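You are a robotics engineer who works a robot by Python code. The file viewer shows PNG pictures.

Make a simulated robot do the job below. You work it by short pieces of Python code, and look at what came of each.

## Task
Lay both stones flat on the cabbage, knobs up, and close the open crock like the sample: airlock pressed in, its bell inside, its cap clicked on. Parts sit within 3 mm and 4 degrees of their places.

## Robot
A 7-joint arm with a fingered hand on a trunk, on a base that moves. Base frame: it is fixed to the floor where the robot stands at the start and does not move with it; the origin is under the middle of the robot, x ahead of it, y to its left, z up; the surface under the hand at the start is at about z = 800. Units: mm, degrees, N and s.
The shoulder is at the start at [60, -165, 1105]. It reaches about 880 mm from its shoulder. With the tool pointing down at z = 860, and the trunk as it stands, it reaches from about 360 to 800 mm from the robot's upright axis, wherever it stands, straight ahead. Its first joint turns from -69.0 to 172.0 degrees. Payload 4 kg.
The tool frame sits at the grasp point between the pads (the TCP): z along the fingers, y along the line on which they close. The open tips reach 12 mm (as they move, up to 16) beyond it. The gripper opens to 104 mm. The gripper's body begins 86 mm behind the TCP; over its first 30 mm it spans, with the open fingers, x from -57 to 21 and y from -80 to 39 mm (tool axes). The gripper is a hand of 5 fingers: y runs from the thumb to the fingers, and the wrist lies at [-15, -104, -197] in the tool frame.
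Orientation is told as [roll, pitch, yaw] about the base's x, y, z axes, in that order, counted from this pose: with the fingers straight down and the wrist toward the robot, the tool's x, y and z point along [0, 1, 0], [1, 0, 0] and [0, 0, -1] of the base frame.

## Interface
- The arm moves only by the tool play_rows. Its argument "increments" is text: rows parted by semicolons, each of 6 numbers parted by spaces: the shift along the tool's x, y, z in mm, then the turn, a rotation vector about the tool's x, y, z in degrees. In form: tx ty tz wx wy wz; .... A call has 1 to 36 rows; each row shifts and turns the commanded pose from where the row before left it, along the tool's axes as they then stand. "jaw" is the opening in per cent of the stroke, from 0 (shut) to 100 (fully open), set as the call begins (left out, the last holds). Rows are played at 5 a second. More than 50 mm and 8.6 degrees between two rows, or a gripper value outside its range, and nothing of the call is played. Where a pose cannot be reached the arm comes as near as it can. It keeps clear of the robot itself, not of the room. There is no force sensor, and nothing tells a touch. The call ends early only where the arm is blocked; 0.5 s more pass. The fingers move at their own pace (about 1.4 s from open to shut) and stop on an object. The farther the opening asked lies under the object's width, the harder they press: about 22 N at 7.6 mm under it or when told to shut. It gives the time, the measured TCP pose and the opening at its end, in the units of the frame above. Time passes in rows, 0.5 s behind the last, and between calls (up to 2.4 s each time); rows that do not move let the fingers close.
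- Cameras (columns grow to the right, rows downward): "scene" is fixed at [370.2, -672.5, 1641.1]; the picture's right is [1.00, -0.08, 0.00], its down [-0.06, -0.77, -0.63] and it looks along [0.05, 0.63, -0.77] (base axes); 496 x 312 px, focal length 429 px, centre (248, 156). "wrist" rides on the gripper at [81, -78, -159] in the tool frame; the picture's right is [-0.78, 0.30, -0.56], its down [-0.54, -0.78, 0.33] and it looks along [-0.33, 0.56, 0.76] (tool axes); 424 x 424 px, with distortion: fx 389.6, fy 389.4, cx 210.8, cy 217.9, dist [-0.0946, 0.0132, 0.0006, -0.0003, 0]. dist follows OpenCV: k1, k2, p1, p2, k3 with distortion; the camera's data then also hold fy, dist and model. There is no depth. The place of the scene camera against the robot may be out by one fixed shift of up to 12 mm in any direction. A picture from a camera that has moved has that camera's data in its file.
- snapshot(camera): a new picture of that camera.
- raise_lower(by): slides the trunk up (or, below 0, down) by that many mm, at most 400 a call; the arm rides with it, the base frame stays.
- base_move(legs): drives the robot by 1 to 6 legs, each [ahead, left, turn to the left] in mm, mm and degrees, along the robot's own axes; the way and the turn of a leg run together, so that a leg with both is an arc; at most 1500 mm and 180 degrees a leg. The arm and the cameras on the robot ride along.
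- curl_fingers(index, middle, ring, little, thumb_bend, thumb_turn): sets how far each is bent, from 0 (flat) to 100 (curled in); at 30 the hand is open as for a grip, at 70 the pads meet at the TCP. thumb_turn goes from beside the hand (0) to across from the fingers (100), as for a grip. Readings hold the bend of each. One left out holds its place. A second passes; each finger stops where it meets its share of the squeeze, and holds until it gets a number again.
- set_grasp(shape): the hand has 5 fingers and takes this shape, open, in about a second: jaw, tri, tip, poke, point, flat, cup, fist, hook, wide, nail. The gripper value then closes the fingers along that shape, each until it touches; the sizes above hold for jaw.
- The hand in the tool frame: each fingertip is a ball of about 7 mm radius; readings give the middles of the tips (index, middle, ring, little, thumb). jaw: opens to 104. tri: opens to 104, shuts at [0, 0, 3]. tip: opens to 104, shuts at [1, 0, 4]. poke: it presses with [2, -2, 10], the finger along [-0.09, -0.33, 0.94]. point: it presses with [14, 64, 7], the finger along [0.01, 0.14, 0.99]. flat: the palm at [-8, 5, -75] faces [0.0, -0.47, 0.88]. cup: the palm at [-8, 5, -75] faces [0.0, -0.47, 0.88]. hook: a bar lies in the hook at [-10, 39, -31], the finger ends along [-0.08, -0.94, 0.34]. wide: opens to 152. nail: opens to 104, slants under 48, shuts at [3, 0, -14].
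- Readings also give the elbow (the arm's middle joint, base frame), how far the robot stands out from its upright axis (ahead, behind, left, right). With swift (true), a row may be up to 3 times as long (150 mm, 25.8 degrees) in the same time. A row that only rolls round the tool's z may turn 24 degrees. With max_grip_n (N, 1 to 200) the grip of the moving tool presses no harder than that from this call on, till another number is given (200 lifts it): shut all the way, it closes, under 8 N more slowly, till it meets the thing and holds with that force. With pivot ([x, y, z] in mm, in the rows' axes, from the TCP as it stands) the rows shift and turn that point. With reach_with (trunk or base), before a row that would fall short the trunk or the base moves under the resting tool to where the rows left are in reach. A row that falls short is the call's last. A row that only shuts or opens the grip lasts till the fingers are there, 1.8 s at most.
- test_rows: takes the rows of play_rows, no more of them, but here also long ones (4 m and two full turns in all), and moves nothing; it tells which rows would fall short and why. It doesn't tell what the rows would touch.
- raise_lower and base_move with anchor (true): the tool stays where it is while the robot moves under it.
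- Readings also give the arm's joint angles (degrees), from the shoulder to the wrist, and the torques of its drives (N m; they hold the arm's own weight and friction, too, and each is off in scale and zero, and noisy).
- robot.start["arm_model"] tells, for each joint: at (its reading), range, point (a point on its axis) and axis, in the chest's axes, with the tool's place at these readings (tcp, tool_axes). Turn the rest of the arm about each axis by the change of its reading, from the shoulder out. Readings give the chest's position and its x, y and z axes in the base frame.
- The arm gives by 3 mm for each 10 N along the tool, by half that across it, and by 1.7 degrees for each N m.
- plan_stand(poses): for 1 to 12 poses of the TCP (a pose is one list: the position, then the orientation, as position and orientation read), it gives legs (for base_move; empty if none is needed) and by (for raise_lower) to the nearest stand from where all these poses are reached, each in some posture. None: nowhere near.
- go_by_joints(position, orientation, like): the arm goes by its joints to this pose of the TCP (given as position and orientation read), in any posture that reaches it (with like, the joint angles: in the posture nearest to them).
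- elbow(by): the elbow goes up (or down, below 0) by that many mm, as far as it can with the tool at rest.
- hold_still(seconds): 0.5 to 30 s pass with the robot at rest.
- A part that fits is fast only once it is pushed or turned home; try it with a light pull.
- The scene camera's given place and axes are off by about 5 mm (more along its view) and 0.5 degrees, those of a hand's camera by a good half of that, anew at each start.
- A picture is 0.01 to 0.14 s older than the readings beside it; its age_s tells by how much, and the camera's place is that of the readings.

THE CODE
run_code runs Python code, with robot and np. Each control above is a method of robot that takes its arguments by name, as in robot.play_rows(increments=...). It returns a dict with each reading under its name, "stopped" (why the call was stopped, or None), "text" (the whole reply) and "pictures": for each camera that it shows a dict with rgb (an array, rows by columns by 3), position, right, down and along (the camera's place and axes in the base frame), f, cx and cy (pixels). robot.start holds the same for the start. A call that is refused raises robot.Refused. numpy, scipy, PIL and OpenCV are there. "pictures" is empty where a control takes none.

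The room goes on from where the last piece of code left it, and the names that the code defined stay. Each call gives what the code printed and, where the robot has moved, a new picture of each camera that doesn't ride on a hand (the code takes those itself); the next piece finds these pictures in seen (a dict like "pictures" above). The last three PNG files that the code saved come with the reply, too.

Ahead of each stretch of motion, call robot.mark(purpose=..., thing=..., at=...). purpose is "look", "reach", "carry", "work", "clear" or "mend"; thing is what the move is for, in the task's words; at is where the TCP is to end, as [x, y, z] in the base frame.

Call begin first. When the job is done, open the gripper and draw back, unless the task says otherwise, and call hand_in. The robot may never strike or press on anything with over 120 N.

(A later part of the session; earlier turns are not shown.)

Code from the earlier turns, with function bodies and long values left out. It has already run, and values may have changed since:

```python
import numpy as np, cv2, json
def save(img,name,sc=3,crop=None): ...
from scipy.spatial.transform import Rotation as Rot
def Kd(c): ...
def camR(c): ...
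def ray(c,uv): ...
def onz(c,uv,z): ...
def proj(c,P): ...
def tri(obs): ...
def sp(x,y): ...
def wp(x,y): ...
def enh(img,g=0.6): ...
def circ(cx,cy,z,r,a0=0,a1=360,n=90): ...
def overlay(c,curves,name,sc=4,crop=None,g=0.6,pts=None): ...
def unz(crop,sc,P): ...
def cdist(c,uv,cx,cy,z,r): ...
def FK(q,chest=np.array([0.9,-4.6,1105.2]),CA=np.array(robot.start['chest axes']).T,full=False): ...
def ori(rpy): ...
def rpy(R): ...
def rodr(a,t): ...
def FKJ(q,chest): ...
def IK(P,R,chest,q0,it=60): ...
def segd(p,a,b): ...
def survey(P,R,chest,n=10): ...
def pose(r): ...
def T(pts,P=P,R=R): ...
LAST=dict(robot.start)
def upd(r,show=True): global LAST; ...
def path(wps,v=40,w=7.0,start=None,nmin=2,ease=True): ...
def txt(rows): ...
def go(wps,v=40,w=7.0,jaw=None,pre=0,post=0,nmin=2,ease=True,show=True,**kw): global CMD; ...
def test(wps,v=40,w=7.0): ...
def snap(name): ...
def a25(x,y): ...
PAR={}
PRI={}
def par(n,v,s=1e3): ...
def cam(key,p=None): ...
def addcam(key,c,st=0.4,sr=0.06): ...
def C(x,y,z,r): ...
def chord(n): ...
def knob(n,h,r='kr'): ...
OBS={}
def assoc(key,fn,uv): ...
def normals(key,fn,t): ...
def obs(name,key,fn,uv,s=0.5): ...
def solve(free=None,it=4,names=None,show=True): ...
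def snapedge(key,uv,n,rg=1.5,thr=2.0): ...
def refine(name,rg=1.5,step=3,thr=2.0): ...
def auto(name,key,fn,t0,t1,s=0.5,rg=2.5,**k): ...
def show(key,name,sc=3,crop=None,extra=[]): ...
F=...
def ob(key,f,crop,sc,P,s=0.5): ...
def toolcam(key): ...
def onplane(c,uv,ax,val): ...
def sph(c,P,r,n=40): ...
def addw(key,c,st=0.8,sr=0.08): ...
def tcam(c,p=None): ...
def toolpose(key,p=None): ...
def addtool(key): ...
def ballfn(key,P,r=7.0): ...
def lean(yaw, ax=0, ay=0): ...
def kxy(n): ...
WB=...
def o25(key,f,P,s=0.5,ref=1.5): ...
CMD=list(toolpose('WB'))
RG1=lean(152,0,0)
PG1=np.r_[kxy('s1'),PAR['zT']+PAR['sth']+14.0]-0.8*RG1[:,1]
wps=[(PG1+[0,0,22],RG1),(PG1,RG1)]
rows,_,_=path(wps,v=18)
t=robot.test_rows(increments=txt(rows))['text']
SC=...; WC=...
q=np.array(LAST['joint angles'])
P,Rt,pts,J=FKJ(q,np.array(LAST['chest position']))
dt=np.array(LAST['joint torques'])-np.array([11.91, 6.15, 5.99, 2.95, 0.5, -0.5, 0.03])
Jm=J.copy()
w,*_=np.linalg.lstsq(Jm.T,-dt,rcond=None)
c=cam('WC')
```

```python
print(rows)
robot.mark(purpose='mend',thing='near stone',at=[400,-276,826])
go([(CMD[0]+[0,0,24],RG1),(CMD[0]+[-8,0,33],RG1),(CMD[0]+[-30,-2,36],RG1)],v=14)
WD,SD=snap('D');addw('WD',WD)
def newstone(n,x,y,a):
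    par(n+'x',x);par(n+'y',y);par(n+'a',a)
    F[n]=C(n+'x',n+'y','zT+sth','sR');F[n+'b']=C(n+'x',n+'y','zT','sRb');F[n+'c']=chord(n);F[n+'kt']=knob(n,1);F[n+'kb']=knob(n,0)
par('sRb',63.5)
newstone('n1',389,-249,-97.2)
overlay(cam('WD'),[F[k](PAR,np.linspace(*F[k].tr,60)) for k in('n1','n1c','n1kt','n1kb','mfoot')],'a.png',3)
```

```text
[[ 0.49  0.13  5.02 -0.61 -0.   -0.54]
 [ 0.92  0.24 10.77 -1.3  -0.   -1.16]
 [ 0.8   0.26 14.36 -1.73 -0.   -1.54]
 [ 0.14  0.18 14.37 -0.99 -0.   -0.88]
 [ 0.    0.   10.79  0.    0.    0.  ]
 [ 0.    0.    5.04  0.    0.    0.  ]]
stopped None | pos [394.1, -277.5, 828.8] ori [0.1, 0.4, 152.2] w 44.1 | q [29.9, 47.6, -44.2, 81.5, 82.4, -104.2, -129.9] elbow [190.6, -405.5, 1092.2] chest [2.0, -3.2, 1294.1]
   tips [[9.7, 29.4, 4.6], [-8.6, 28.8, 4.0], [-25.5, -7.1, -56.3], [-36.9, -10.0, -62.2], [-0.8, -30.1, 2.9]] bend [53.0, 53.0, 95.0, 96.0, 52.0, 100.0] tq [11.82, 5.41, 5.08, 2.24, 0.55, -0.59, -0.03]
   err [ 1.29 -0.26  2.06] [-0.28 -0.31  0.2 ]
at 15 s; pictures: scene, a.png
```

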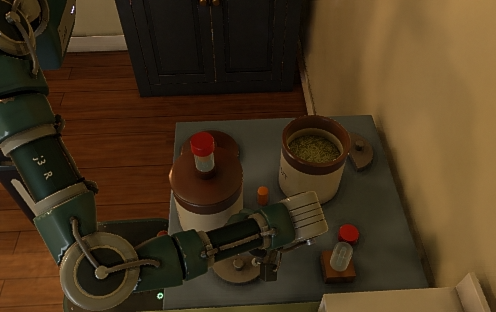

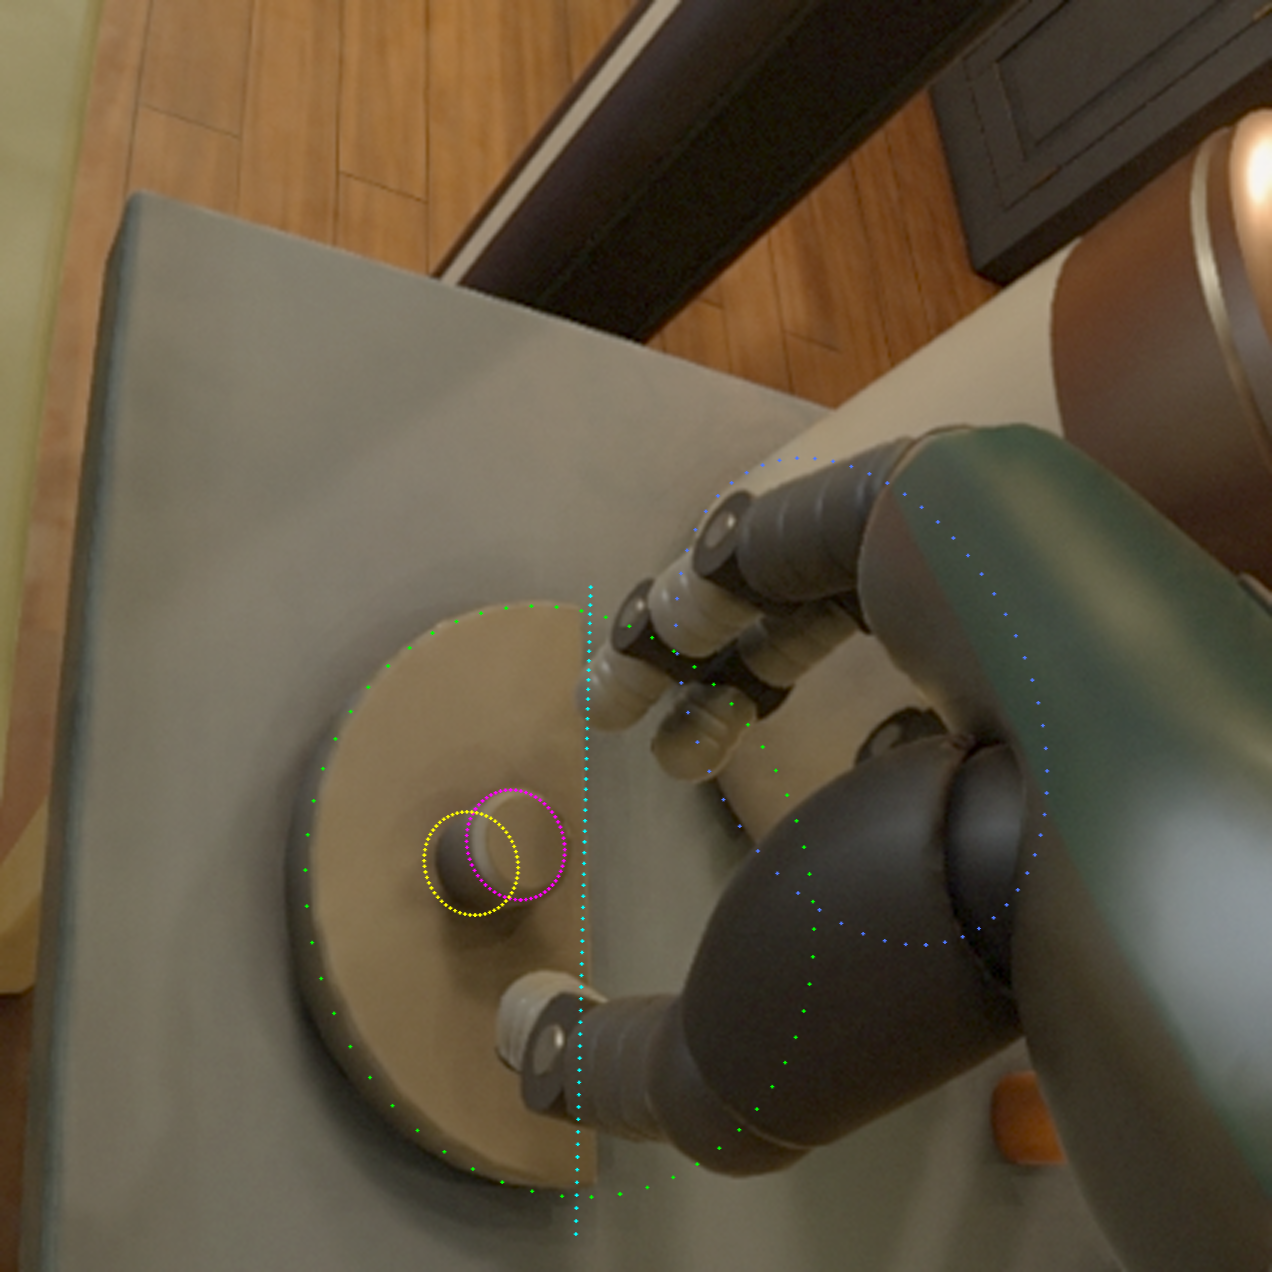

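```python
def o3(key,f,P,s=0.5): obs(key+f,key,F[f],unz((0,0),3,P),s)
par('kn',9);F['n1kb']=knob('n1',0,'kn');F['k1b']=knob('s1',0,'kn');OBS['WAk1b']['fn']=F['k1b'];OBS['S0k2b']['fn']=knob('s2',0,'kn')
o3('WD','n1',[(570,605),(510,602),(440,628),(375,690),(330,770),(314,870),(328,980),(380,1085),(460,1160),(540,1184),(585,1185)])
o3('WD','n1c',[(581,620),(583,660),(587,770),(591,940),(597,1170)])
o3('WD','n1kt',[(472,830),(485,800),(515,788),(550,800),(569,840),(562,880),(530,901),(492,885)])
o3('WD','n1kb',[(445,835),(437,865),(448,895),(470,907)])
o3('WD','mband',[(1068,255),(1054,300),(1053,360),(1060,420)])
o3('WD','mfoot',[(722,785),(735,815),(750,842)])
o3('WC','n1',[(590,462),(520,454),(450,473),(385,530),(340,620),(329,720),(345,820),(400,915),(490,985)])
o3('WC','n1c',[(600,475),(605,580),(614,780),(622,960)])
obs('WCn1kt','WC',F['n1kt'],unz((130,170),8,[(470,298),(400,272),(330,290),(285,360),(295,460),(350,540),(430,573)]))
obs('WCn1kb','WC',F['n1kb'],unz((130,170),8,[(195,420),(178,480),(200,560),(270,622)]))
o3('WC','mfoot',[(715,395),(697,450),(697,520)]);o3('WC','mband',[(1083,92),(1073,150),(1100,270),(1170,415),(1260,550)])
for k in('tx','ty','ta'): PAR.pop(k)
PRI.update({'WC_t'+k:(0,1.5) for k in 'xyz'});PRI.update({'WC_r'+k:(0,.2) for k in 'xyz'})
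solve(it=2,show=False)
for k in [k for k in OBS if k[:2] in('WC','WD') and 'kb' not in k]: refine(k,1.2)
solve(it=2)
print(kxy('n1'),PAR['zT']+PAR['sth'],toolpose('WD')[0],CMD[0])
show('WD','a.png',5,(70,180,270,410));show('WC','b.png',5,(70,130,270,360))
```

```text
htx=-0.12(0.54)  hrx=-0.07(0.13)  stx=5.13(2.36)  srx=-0.14(0.13)  hty=2.21(0.64)  hry=0.17(0.10)  sty=3.41(2.06)  sry=-0.09(0.17)  htz=-1.86(1.11)  hrz=0.03(0.16)  stz=5.80(3.73)  srz=-0.21(0.17)  wf=-0.00(0.00)  sf=0.00(0.00)  zT=763.71(1.44)  cx=574.47(1.32)  cy=-52.36(1.53)  cR=74.85(0.35)  cH=157.42(0.78)  cB=121.21(0.52)  cRi=65.30(0.63)  cBi=121.54(0.83)  cC=96.54(1.07)  cRt=69.01(0.51)  mx=329.50(0.84)  my=-133.88(0.99)  mL=160.36(0.81)  mLR=75.71(0.39)  s1x=425.58(0.62)  s1y=-246.27(0.76)  s1a=-97.25(0.24)  sR=63.27(0.30)  ste=2.15(0.14)  sth=13.44(0.56)  kd=28.56(0.24)  kr=10.71(0.06)  kh=19.43(0.29)  px=635.07(1.26)  py=-218.48(1.31)  pR=21.38(0.14)  pH=22.48(0.39)  bx=452.54(1.00)  by=-105.29(1.29)  bR=12.42(0.22)  bH=43.03(0.82)  mP=241.64(0.97)  s2x=690.75(1.97)  s2y=26.81(2.23)  s2a=7.98(1.10)  fr=6.94(0.30)  sRb=63.50(1000.00)  n1x=387.69(0.59)  n1y=-248.55(0.75)  n1a=-93.99(0.24)  kn=8.98(0.17)
S0rim:0.48  S0foot:0.08  S0band:0.09  S0rimi:0.47  S0bandi:0.11  S0cab:0.52  S0mband:0.13  S0mfoot:0.10  S0mlid:0.40  S0mcapt:0.34  S0mcapb:0.32  S0bt:0.26  S0bb:0.64  S0s2:0.32  S0s2c:0.67  S0k2b:0.29  S0k2t:0.50  S0pt:0.26  S0pb:0.58  S0s1c:0.19  S0s1:0.16  S0k1t:0.50  W0pt:0.27  W0pb:0.16  WAs1c:0.14  WAs1:0.28  WAs1b:0.42  WAk1t:0.46  WAk1b:0.58  WAmfoot:0.12  WAmband:0.13  WAmlid:0.50  WAmcapb:0.10  WAmcapt:1.30  WAbt:0.38  WAbb:0.51  WAfoot:0.07  WAband:0.11  WArim:0.46  WArimi:0.52  WAbandi:0.08  WAcab:0.92  WApt:0.65  W0bpt:0.27  W0bpb:0.30  TAi:0.24  TAm:0.22  WBs1:0.83  WBs1c:0.20  WBk1t:0.70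  WBmfoot:0.15  WBmband:0.11  WBfoot:0.11  WDn1:0.38  WDn1c:0.56  WDn1kt:0.34  WDn1kb:0.29  WDmband:0.18  WDmfoot:0.08  WCn1:0.53  WCn1c:0.58  WCn1kt:0.46  WCn1kb:0.47  WCmfoot:0.16  WCmband:0.10
[ 385.71 -277.04] 777.1428908184844 [ 393.86 -277.37  828.64] [ 392.81 -277.24  826.74]
at 15 s; pictures: a.png, b.png
```

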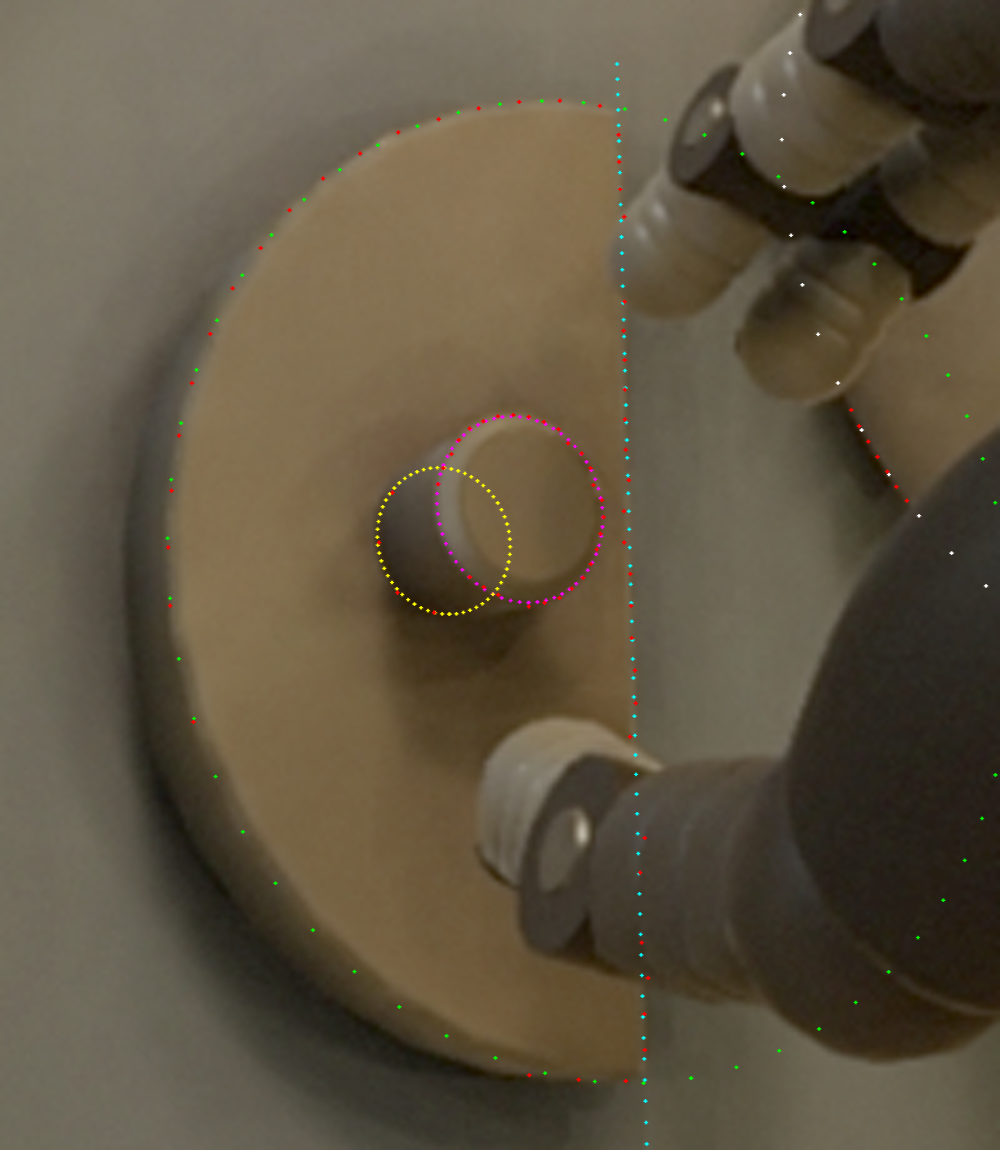

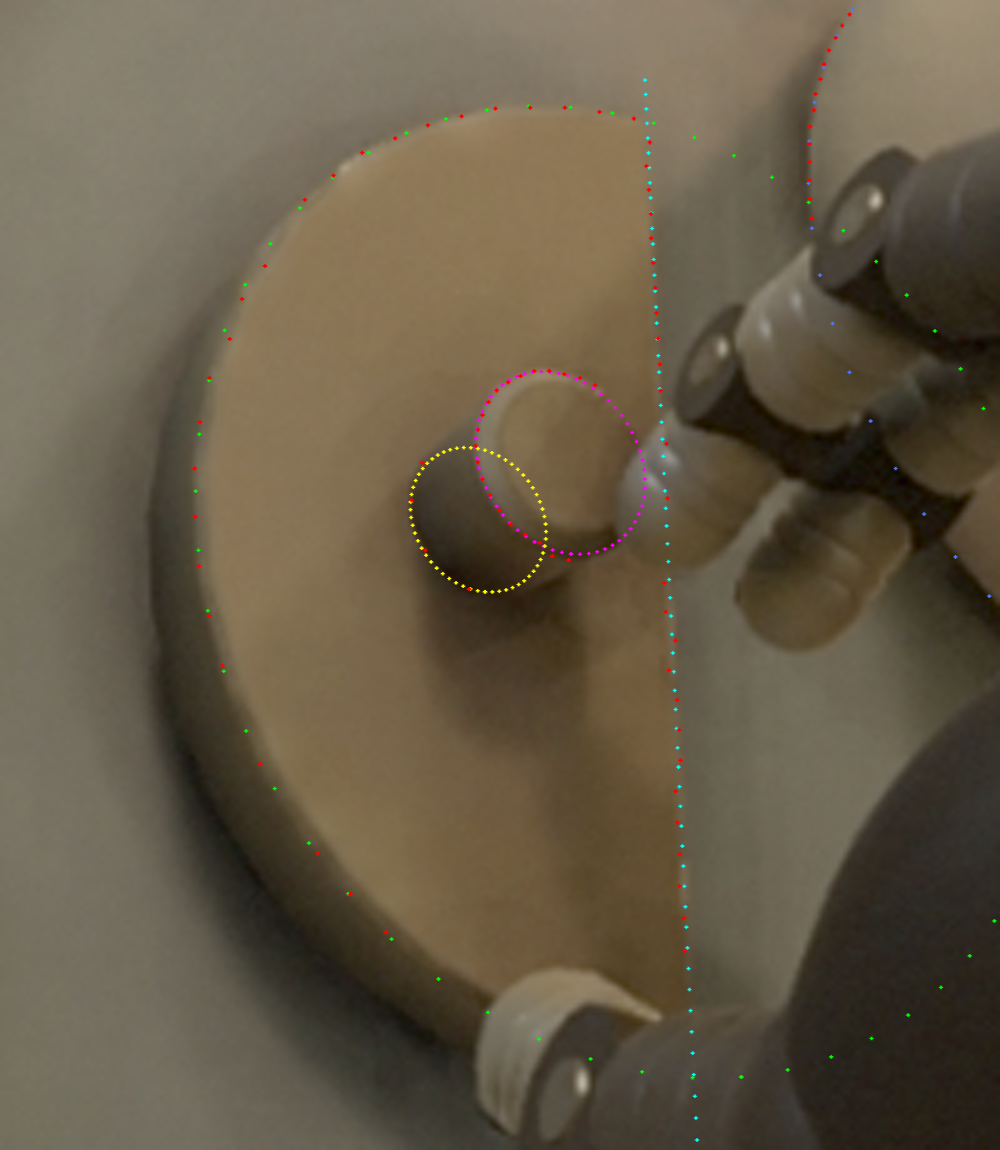

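```python
CMD[0]=CMD[0]+np.array([0.6,0,1.0])
PG1=np.r_[kxy('n1'),PAR['zT']+PAR['sth']+14.3]-0.6*RG1[:,1]
robot.mark(purpose='reach',thing='near stone',at=PG1.round().tolist())
go([(PG1+[0,0,20],RG1),(PG1,RG1)],v=10)
WE,SE=snap('E');addw('WE',WE)
overlay(cam('WE'),[F[k](PAR,np.linspace(*F[k].tr,60)) for k in('n1','n1c','n1kt','n1kb','mfoot')],'a.png',3)
```

```text
stopped None | pos [386.1, -277.9, 791.7] ori [0.1, 0.3, 152.2] w 44.1 | q [28.1, 45.7, -45.5, 77.2, 80.1, -100.7, -133.3] elbow [189.7, -399.8, 1082.4] chest [2.2, -3.1, 1294.1]
   tips [[9.7, 29.4, 4.6], [-8.6, 28.8, 4.0], [-25.5, -7.1, -56.3], [-36.9, -10.0, -62.2], [-0.8, -30.1, 2.9]] bend [53.0, 53.0, 95.0, 96.0, 52.0, 100.0] tq [10.5, 6.21, 4.52, 2.41, 0.42, -0.52, 0.09]
   err [-0.14 -0.58  0.26] [-0.23 -0.22  0.2 ]
at 16 s; pictures: scene, a.png
```

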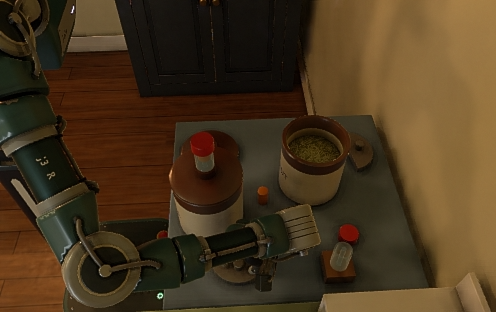

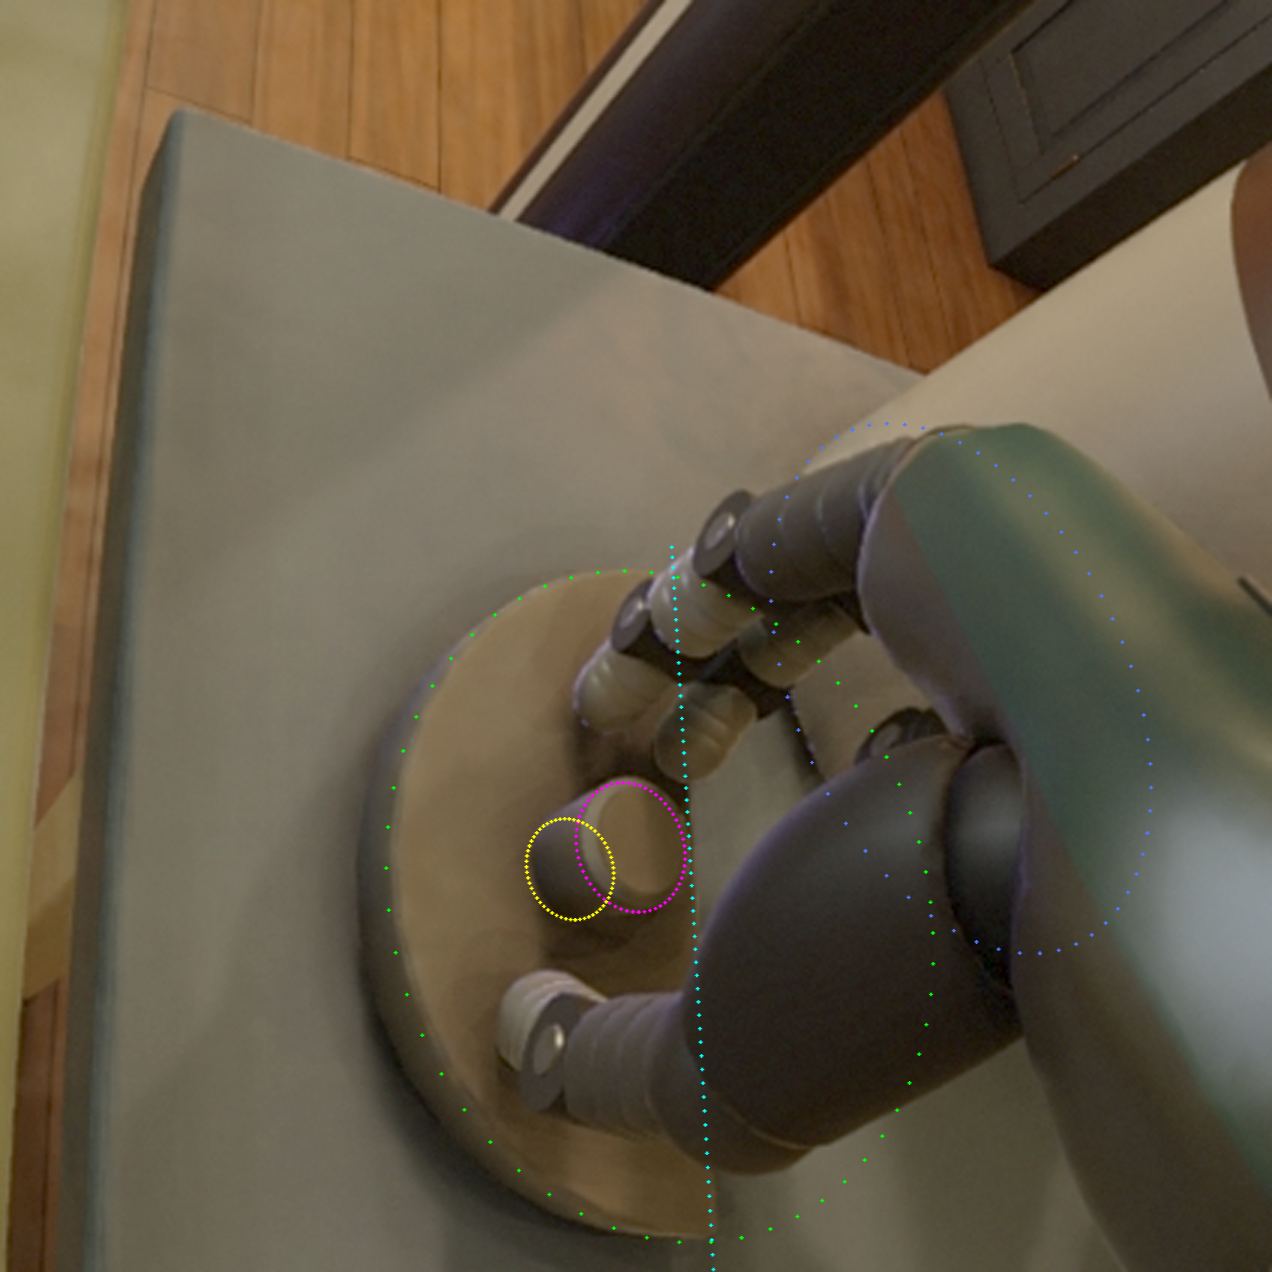

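```python
def grip(jaw,n=1,**kw):
    r=robot.play_rows(increments='; '.join(['0 0 0 0 0 0']*n),jaw=jaw,**kw);return upd(r)
grip(0,max_grip_n=16)
WF,SF=snap('F');addw('WF',WF)
overlay(cam('WF'),[F[k](PAR,np.linspace(*F[k].tr,60)) for k in('n1','n1c','n1kt','n1kb','mfoot')],'a.png',5,(100,170,300,424))
```

```text
stopped None | pos [385.8, -278.0, 790.4] ori [0.1, 0.3, 152.3] w 14.5 | q [28.1, 45.7, -45.6, 77.2, 80.0, -100.7, -133.4] elbow [189.7, -399.8, 1082.4] chest [2.4, -3.2, 1294.0]
   tips [[8.8, 13.3, 4.2], [-8.7, 12.7, 4.0], [-25.1, -7.1, -57.4], [-36.7, -7.9, -63.6], [0.3, -15.2, 1.9]] bend [66.0, 65.0, 97.0, 98.0, 64.0, 100.0] tq [11.16, 6.07, 4.56, 2.69, 0.55, -0.55, 0.09]
at 18 s; pictures: scene, a.png
```

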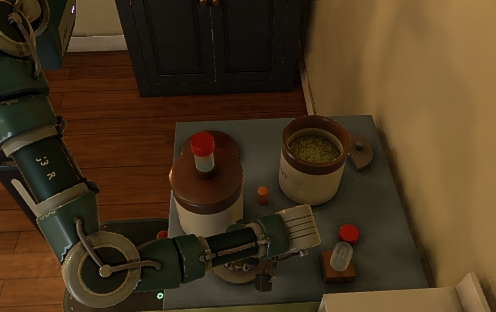

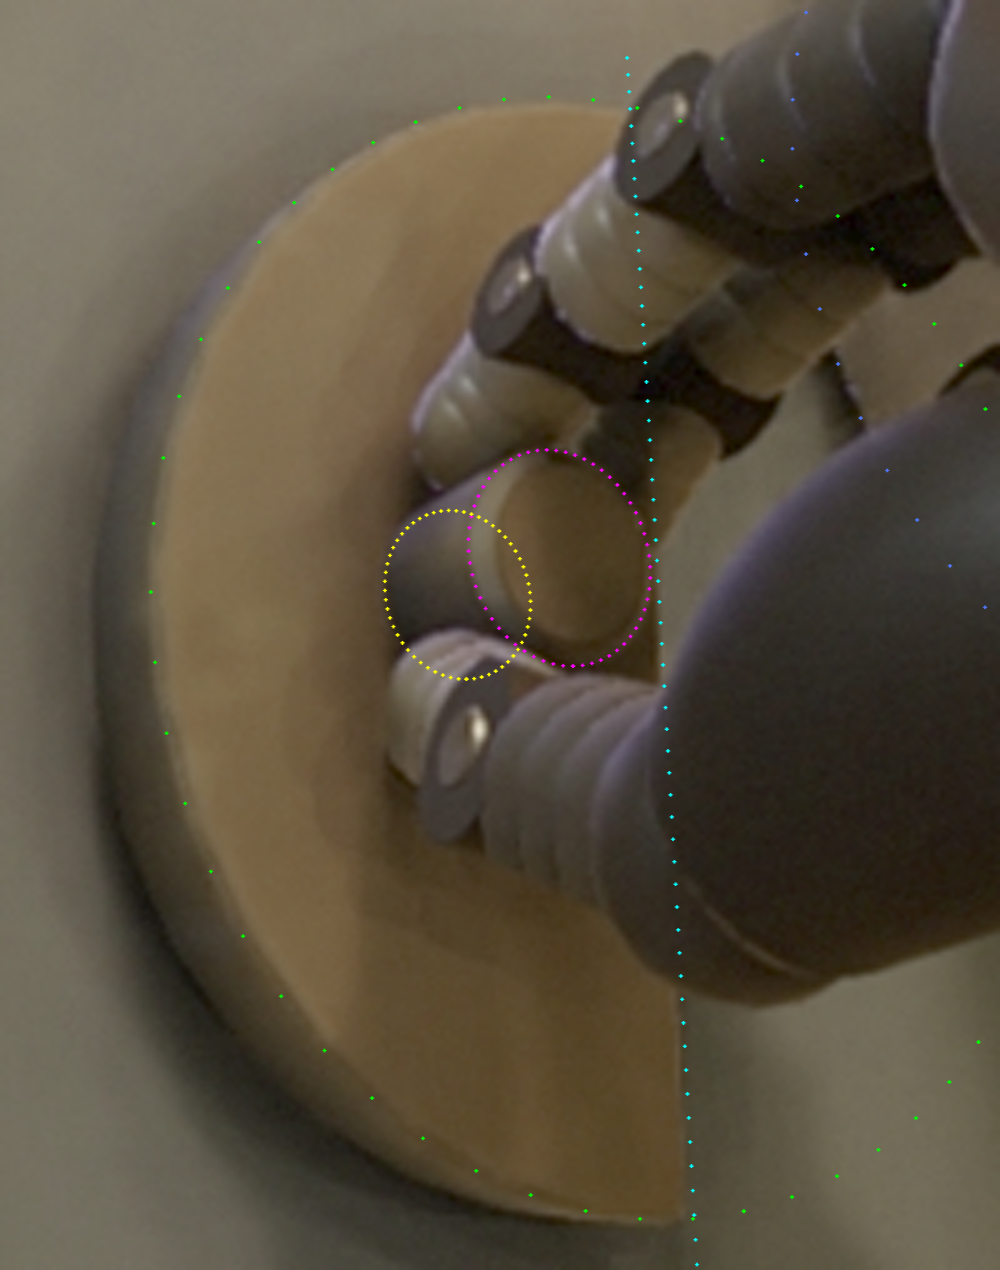

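```python
Pt,Rt=toolpose('WF');Pt=(Pt+CMD[0])/2
a=np.radians(PAR['n1a'])
def Rz(d): return Rot.from_euler('z',d,degrees=True).as_matrix()
# stone frame: origin at arc centre on the top face, x toward the round side
HS=(Rt.T@(np.array([PAR['n1x'],PAR['n1y'],PAR['zT']+PAR['sth']])-Pt),Rt.T@Rz(PAR['n1a']))
print(HS)
ALPHA=42
def tool_for(Pobj,Robj,H): R=Robj@H[1].T;return np.array(Pobj,float)-R@H[0],R
zr=PAR['zT']+PAR['cH']
Ph,Rh=tool_for([PAR['cx'],PAR['cy'],zr+16+PAR['sth']],Rz(ALPHA+180),HS);print(Ph,rpy(Rh))
wps=[(CMD[0]+[2,0,30],RG1),((410,-270,890),lean(147)),((478,-205,966),lean(130)),(Ph+[-8,-14,10],lean(111)),(Ph,Rh)]
rows,_,_=path(wps,v=34,w=6)
t=robot.test_rows(increments=txt(rows))['text'];print(t)
if 'every row is in reach' in t:
    robot.mark(purpose='carry',thing='near stone',at=(Ph-[0,0,77]).round().tolist())
    go(wps,v=34,w=6)
    WG,SG=snap('G');addw('WG',WG)
    save(enh(WG),'a.png',3);save(enh(SG),'b.png',5,(150,60,440,260))
```

```text
(array([-26.22,  12.33,  14.26]), array([[ 0.92, -0.4 ,  0.  ],
       [-0.4 , -0.92, -0.  ],
       [ 0.  ,  0.  , -1.  ]]))
[553.43 -72.23 964.9 ] [  0.04   0.24 108.27]
every row is in reach
fingertips at the last pose, as now bent (base frame): [[539.0, -62.0, 960.0], [557.0, -56.0, 960.0], [578.0, -70.0, 1022.0], [588.0, -67.0, 1028.0], [557.0, -86.0, 962.0]]
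stopped None | pos [552.0, -72.1, 963.3] ori [0.1, 0.7, 108.2] w 13.1 | q [54.4, 28.8, -50.7, 74.2, 89.8, -89.0, -74.0] elbow [315.7, -313.2, 1126.3] chest [4.6, -2.1, 1295.2]
   tips [[9.6, 11.8, 4.6], [-7.3, 12.6, 3.8], [-25.0, -4.9, -64.8], [-36.5, -5.9, -70.2], [-0.2, -14.6, 1.9]] bend [66.0, 65.0, 100.0, 100.0, 64.0, 100.0] tq [18.35, 1.31, 6.61, 3.34, 0.95, 0.18, 0.12]
   err [-1.43  0.13 -1.6 ] [-0.45 -0.08 -0.07]
at 21 s; pictures: scene, a.png, b.png
```

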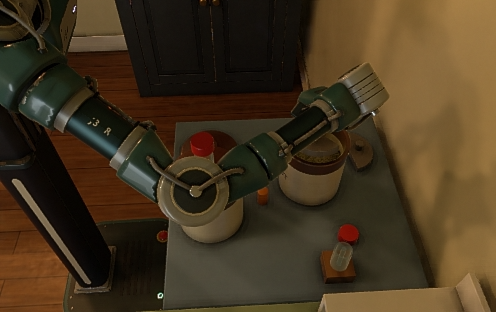

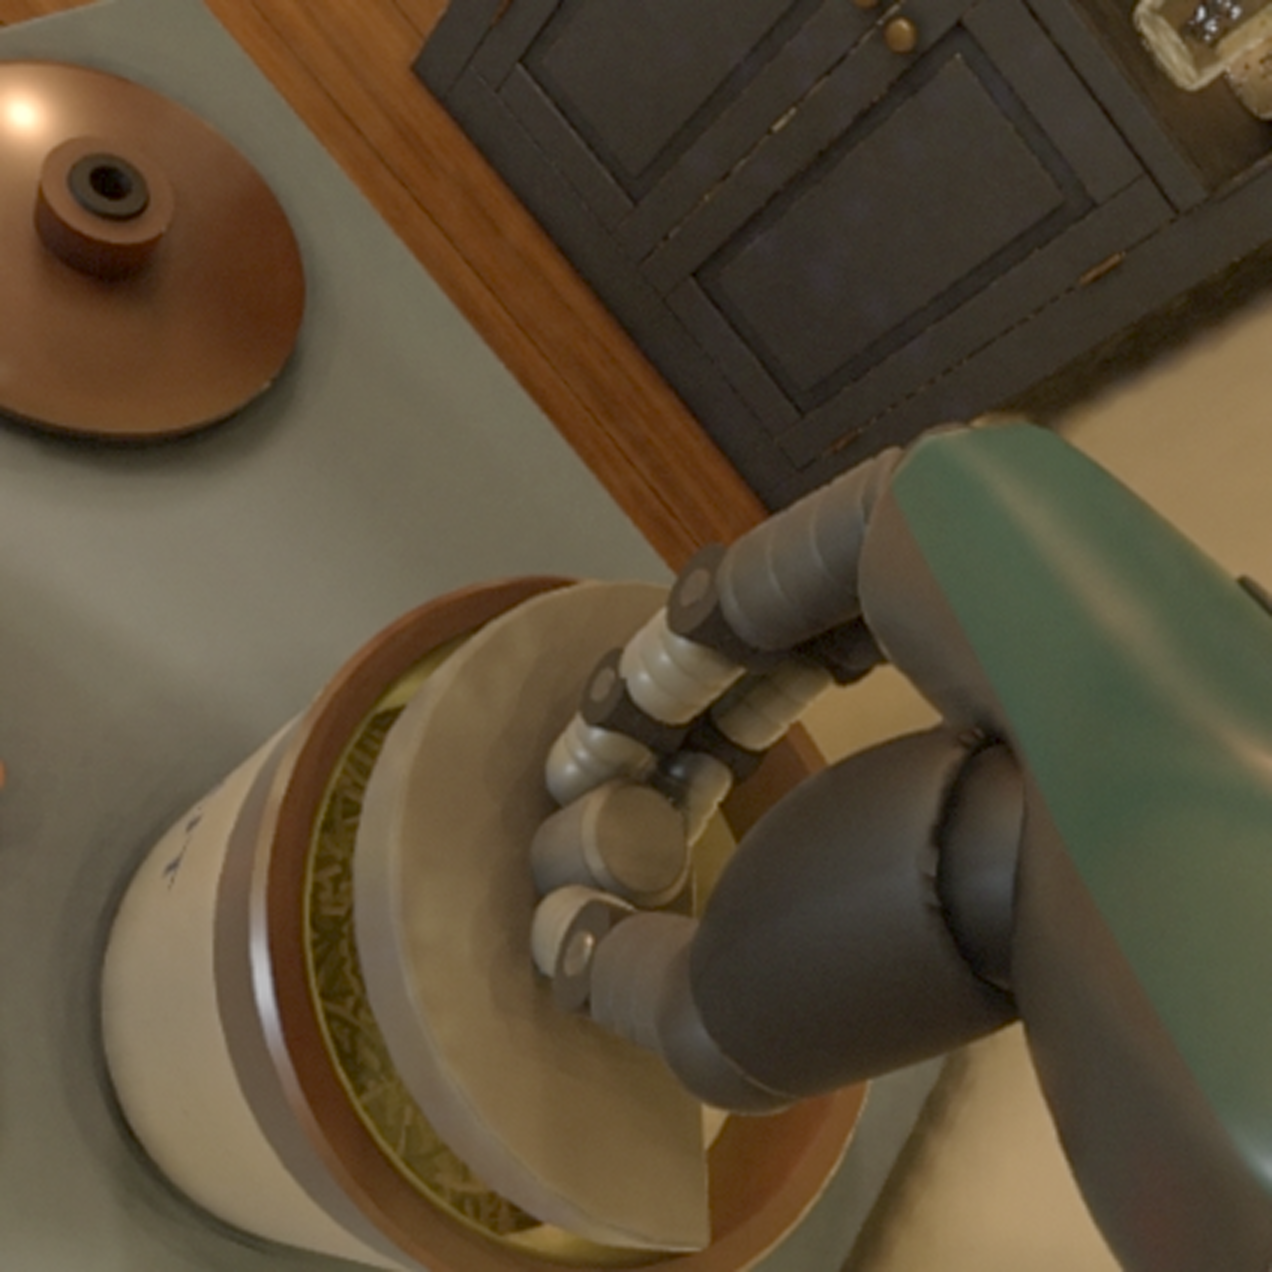

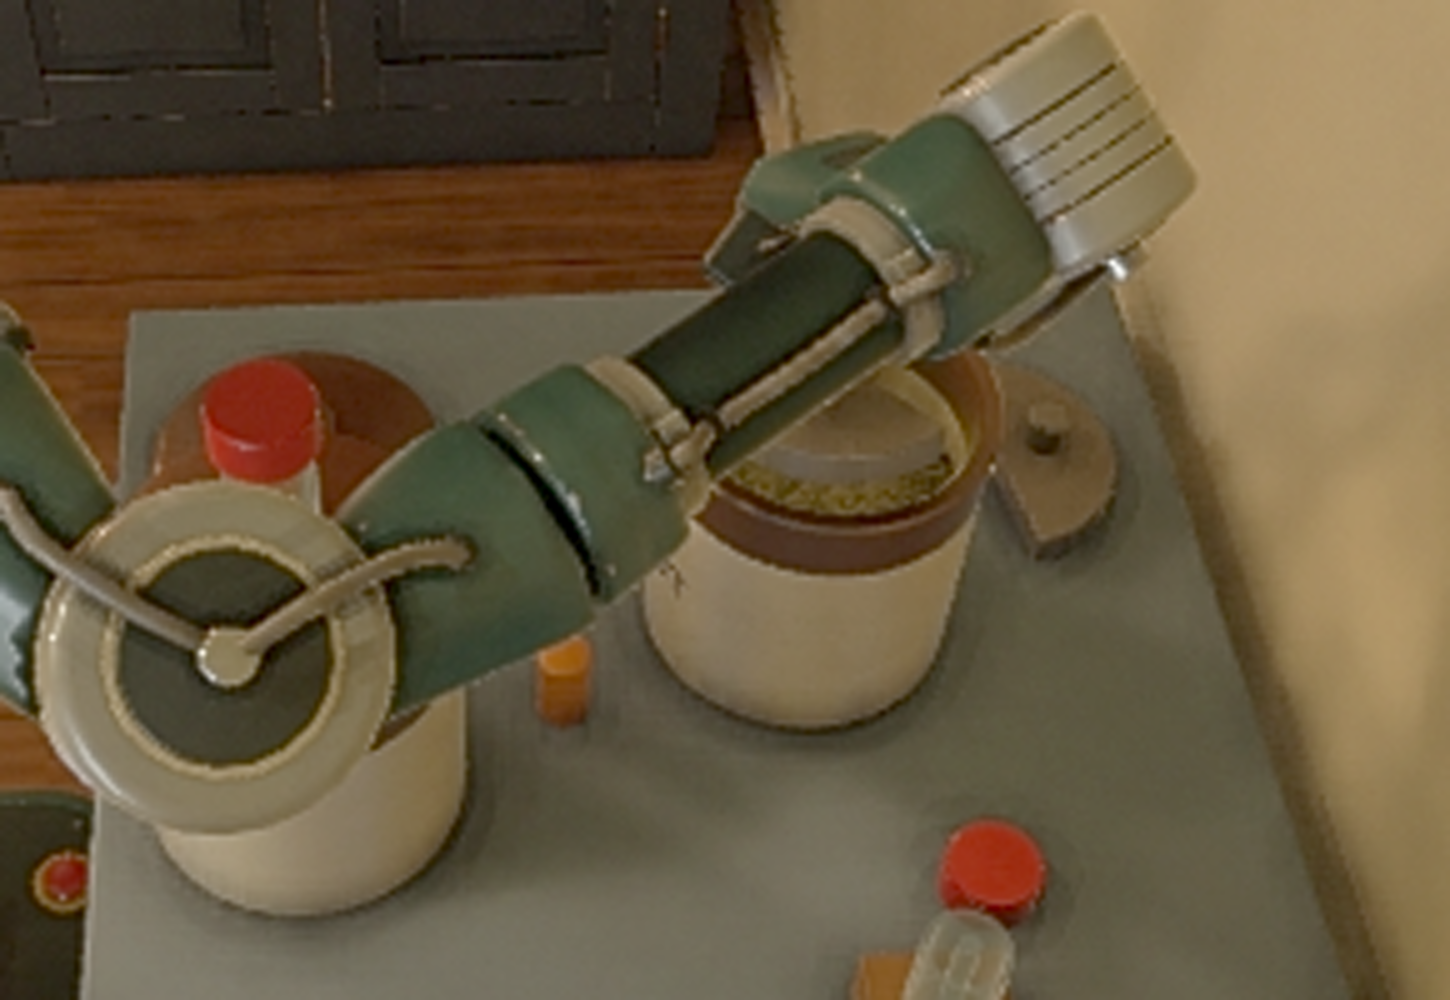

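```python
def st(img,crop,sc,name,g=0.7,grid=False):
    a=np.asarray(img['rgb'],float)[crop[1]:crop[3],crop[0]:crop[2]]
    lo,hi=np.percentile(a,0.5),np.percentile(a,99);a=(255*np.clip((a-lo)/(hi-lo),0,1)**g).astype(np.uint8);save(a,name,sc)
st(WG,(60,180,300,424),5,'a.png');st(WF,(60,180,300,424),5,'b.png');st(WG,(0,10,115,160),8,'c.png')
```

```text
at 21 s; pictures: a.png, b.png, c.png
```

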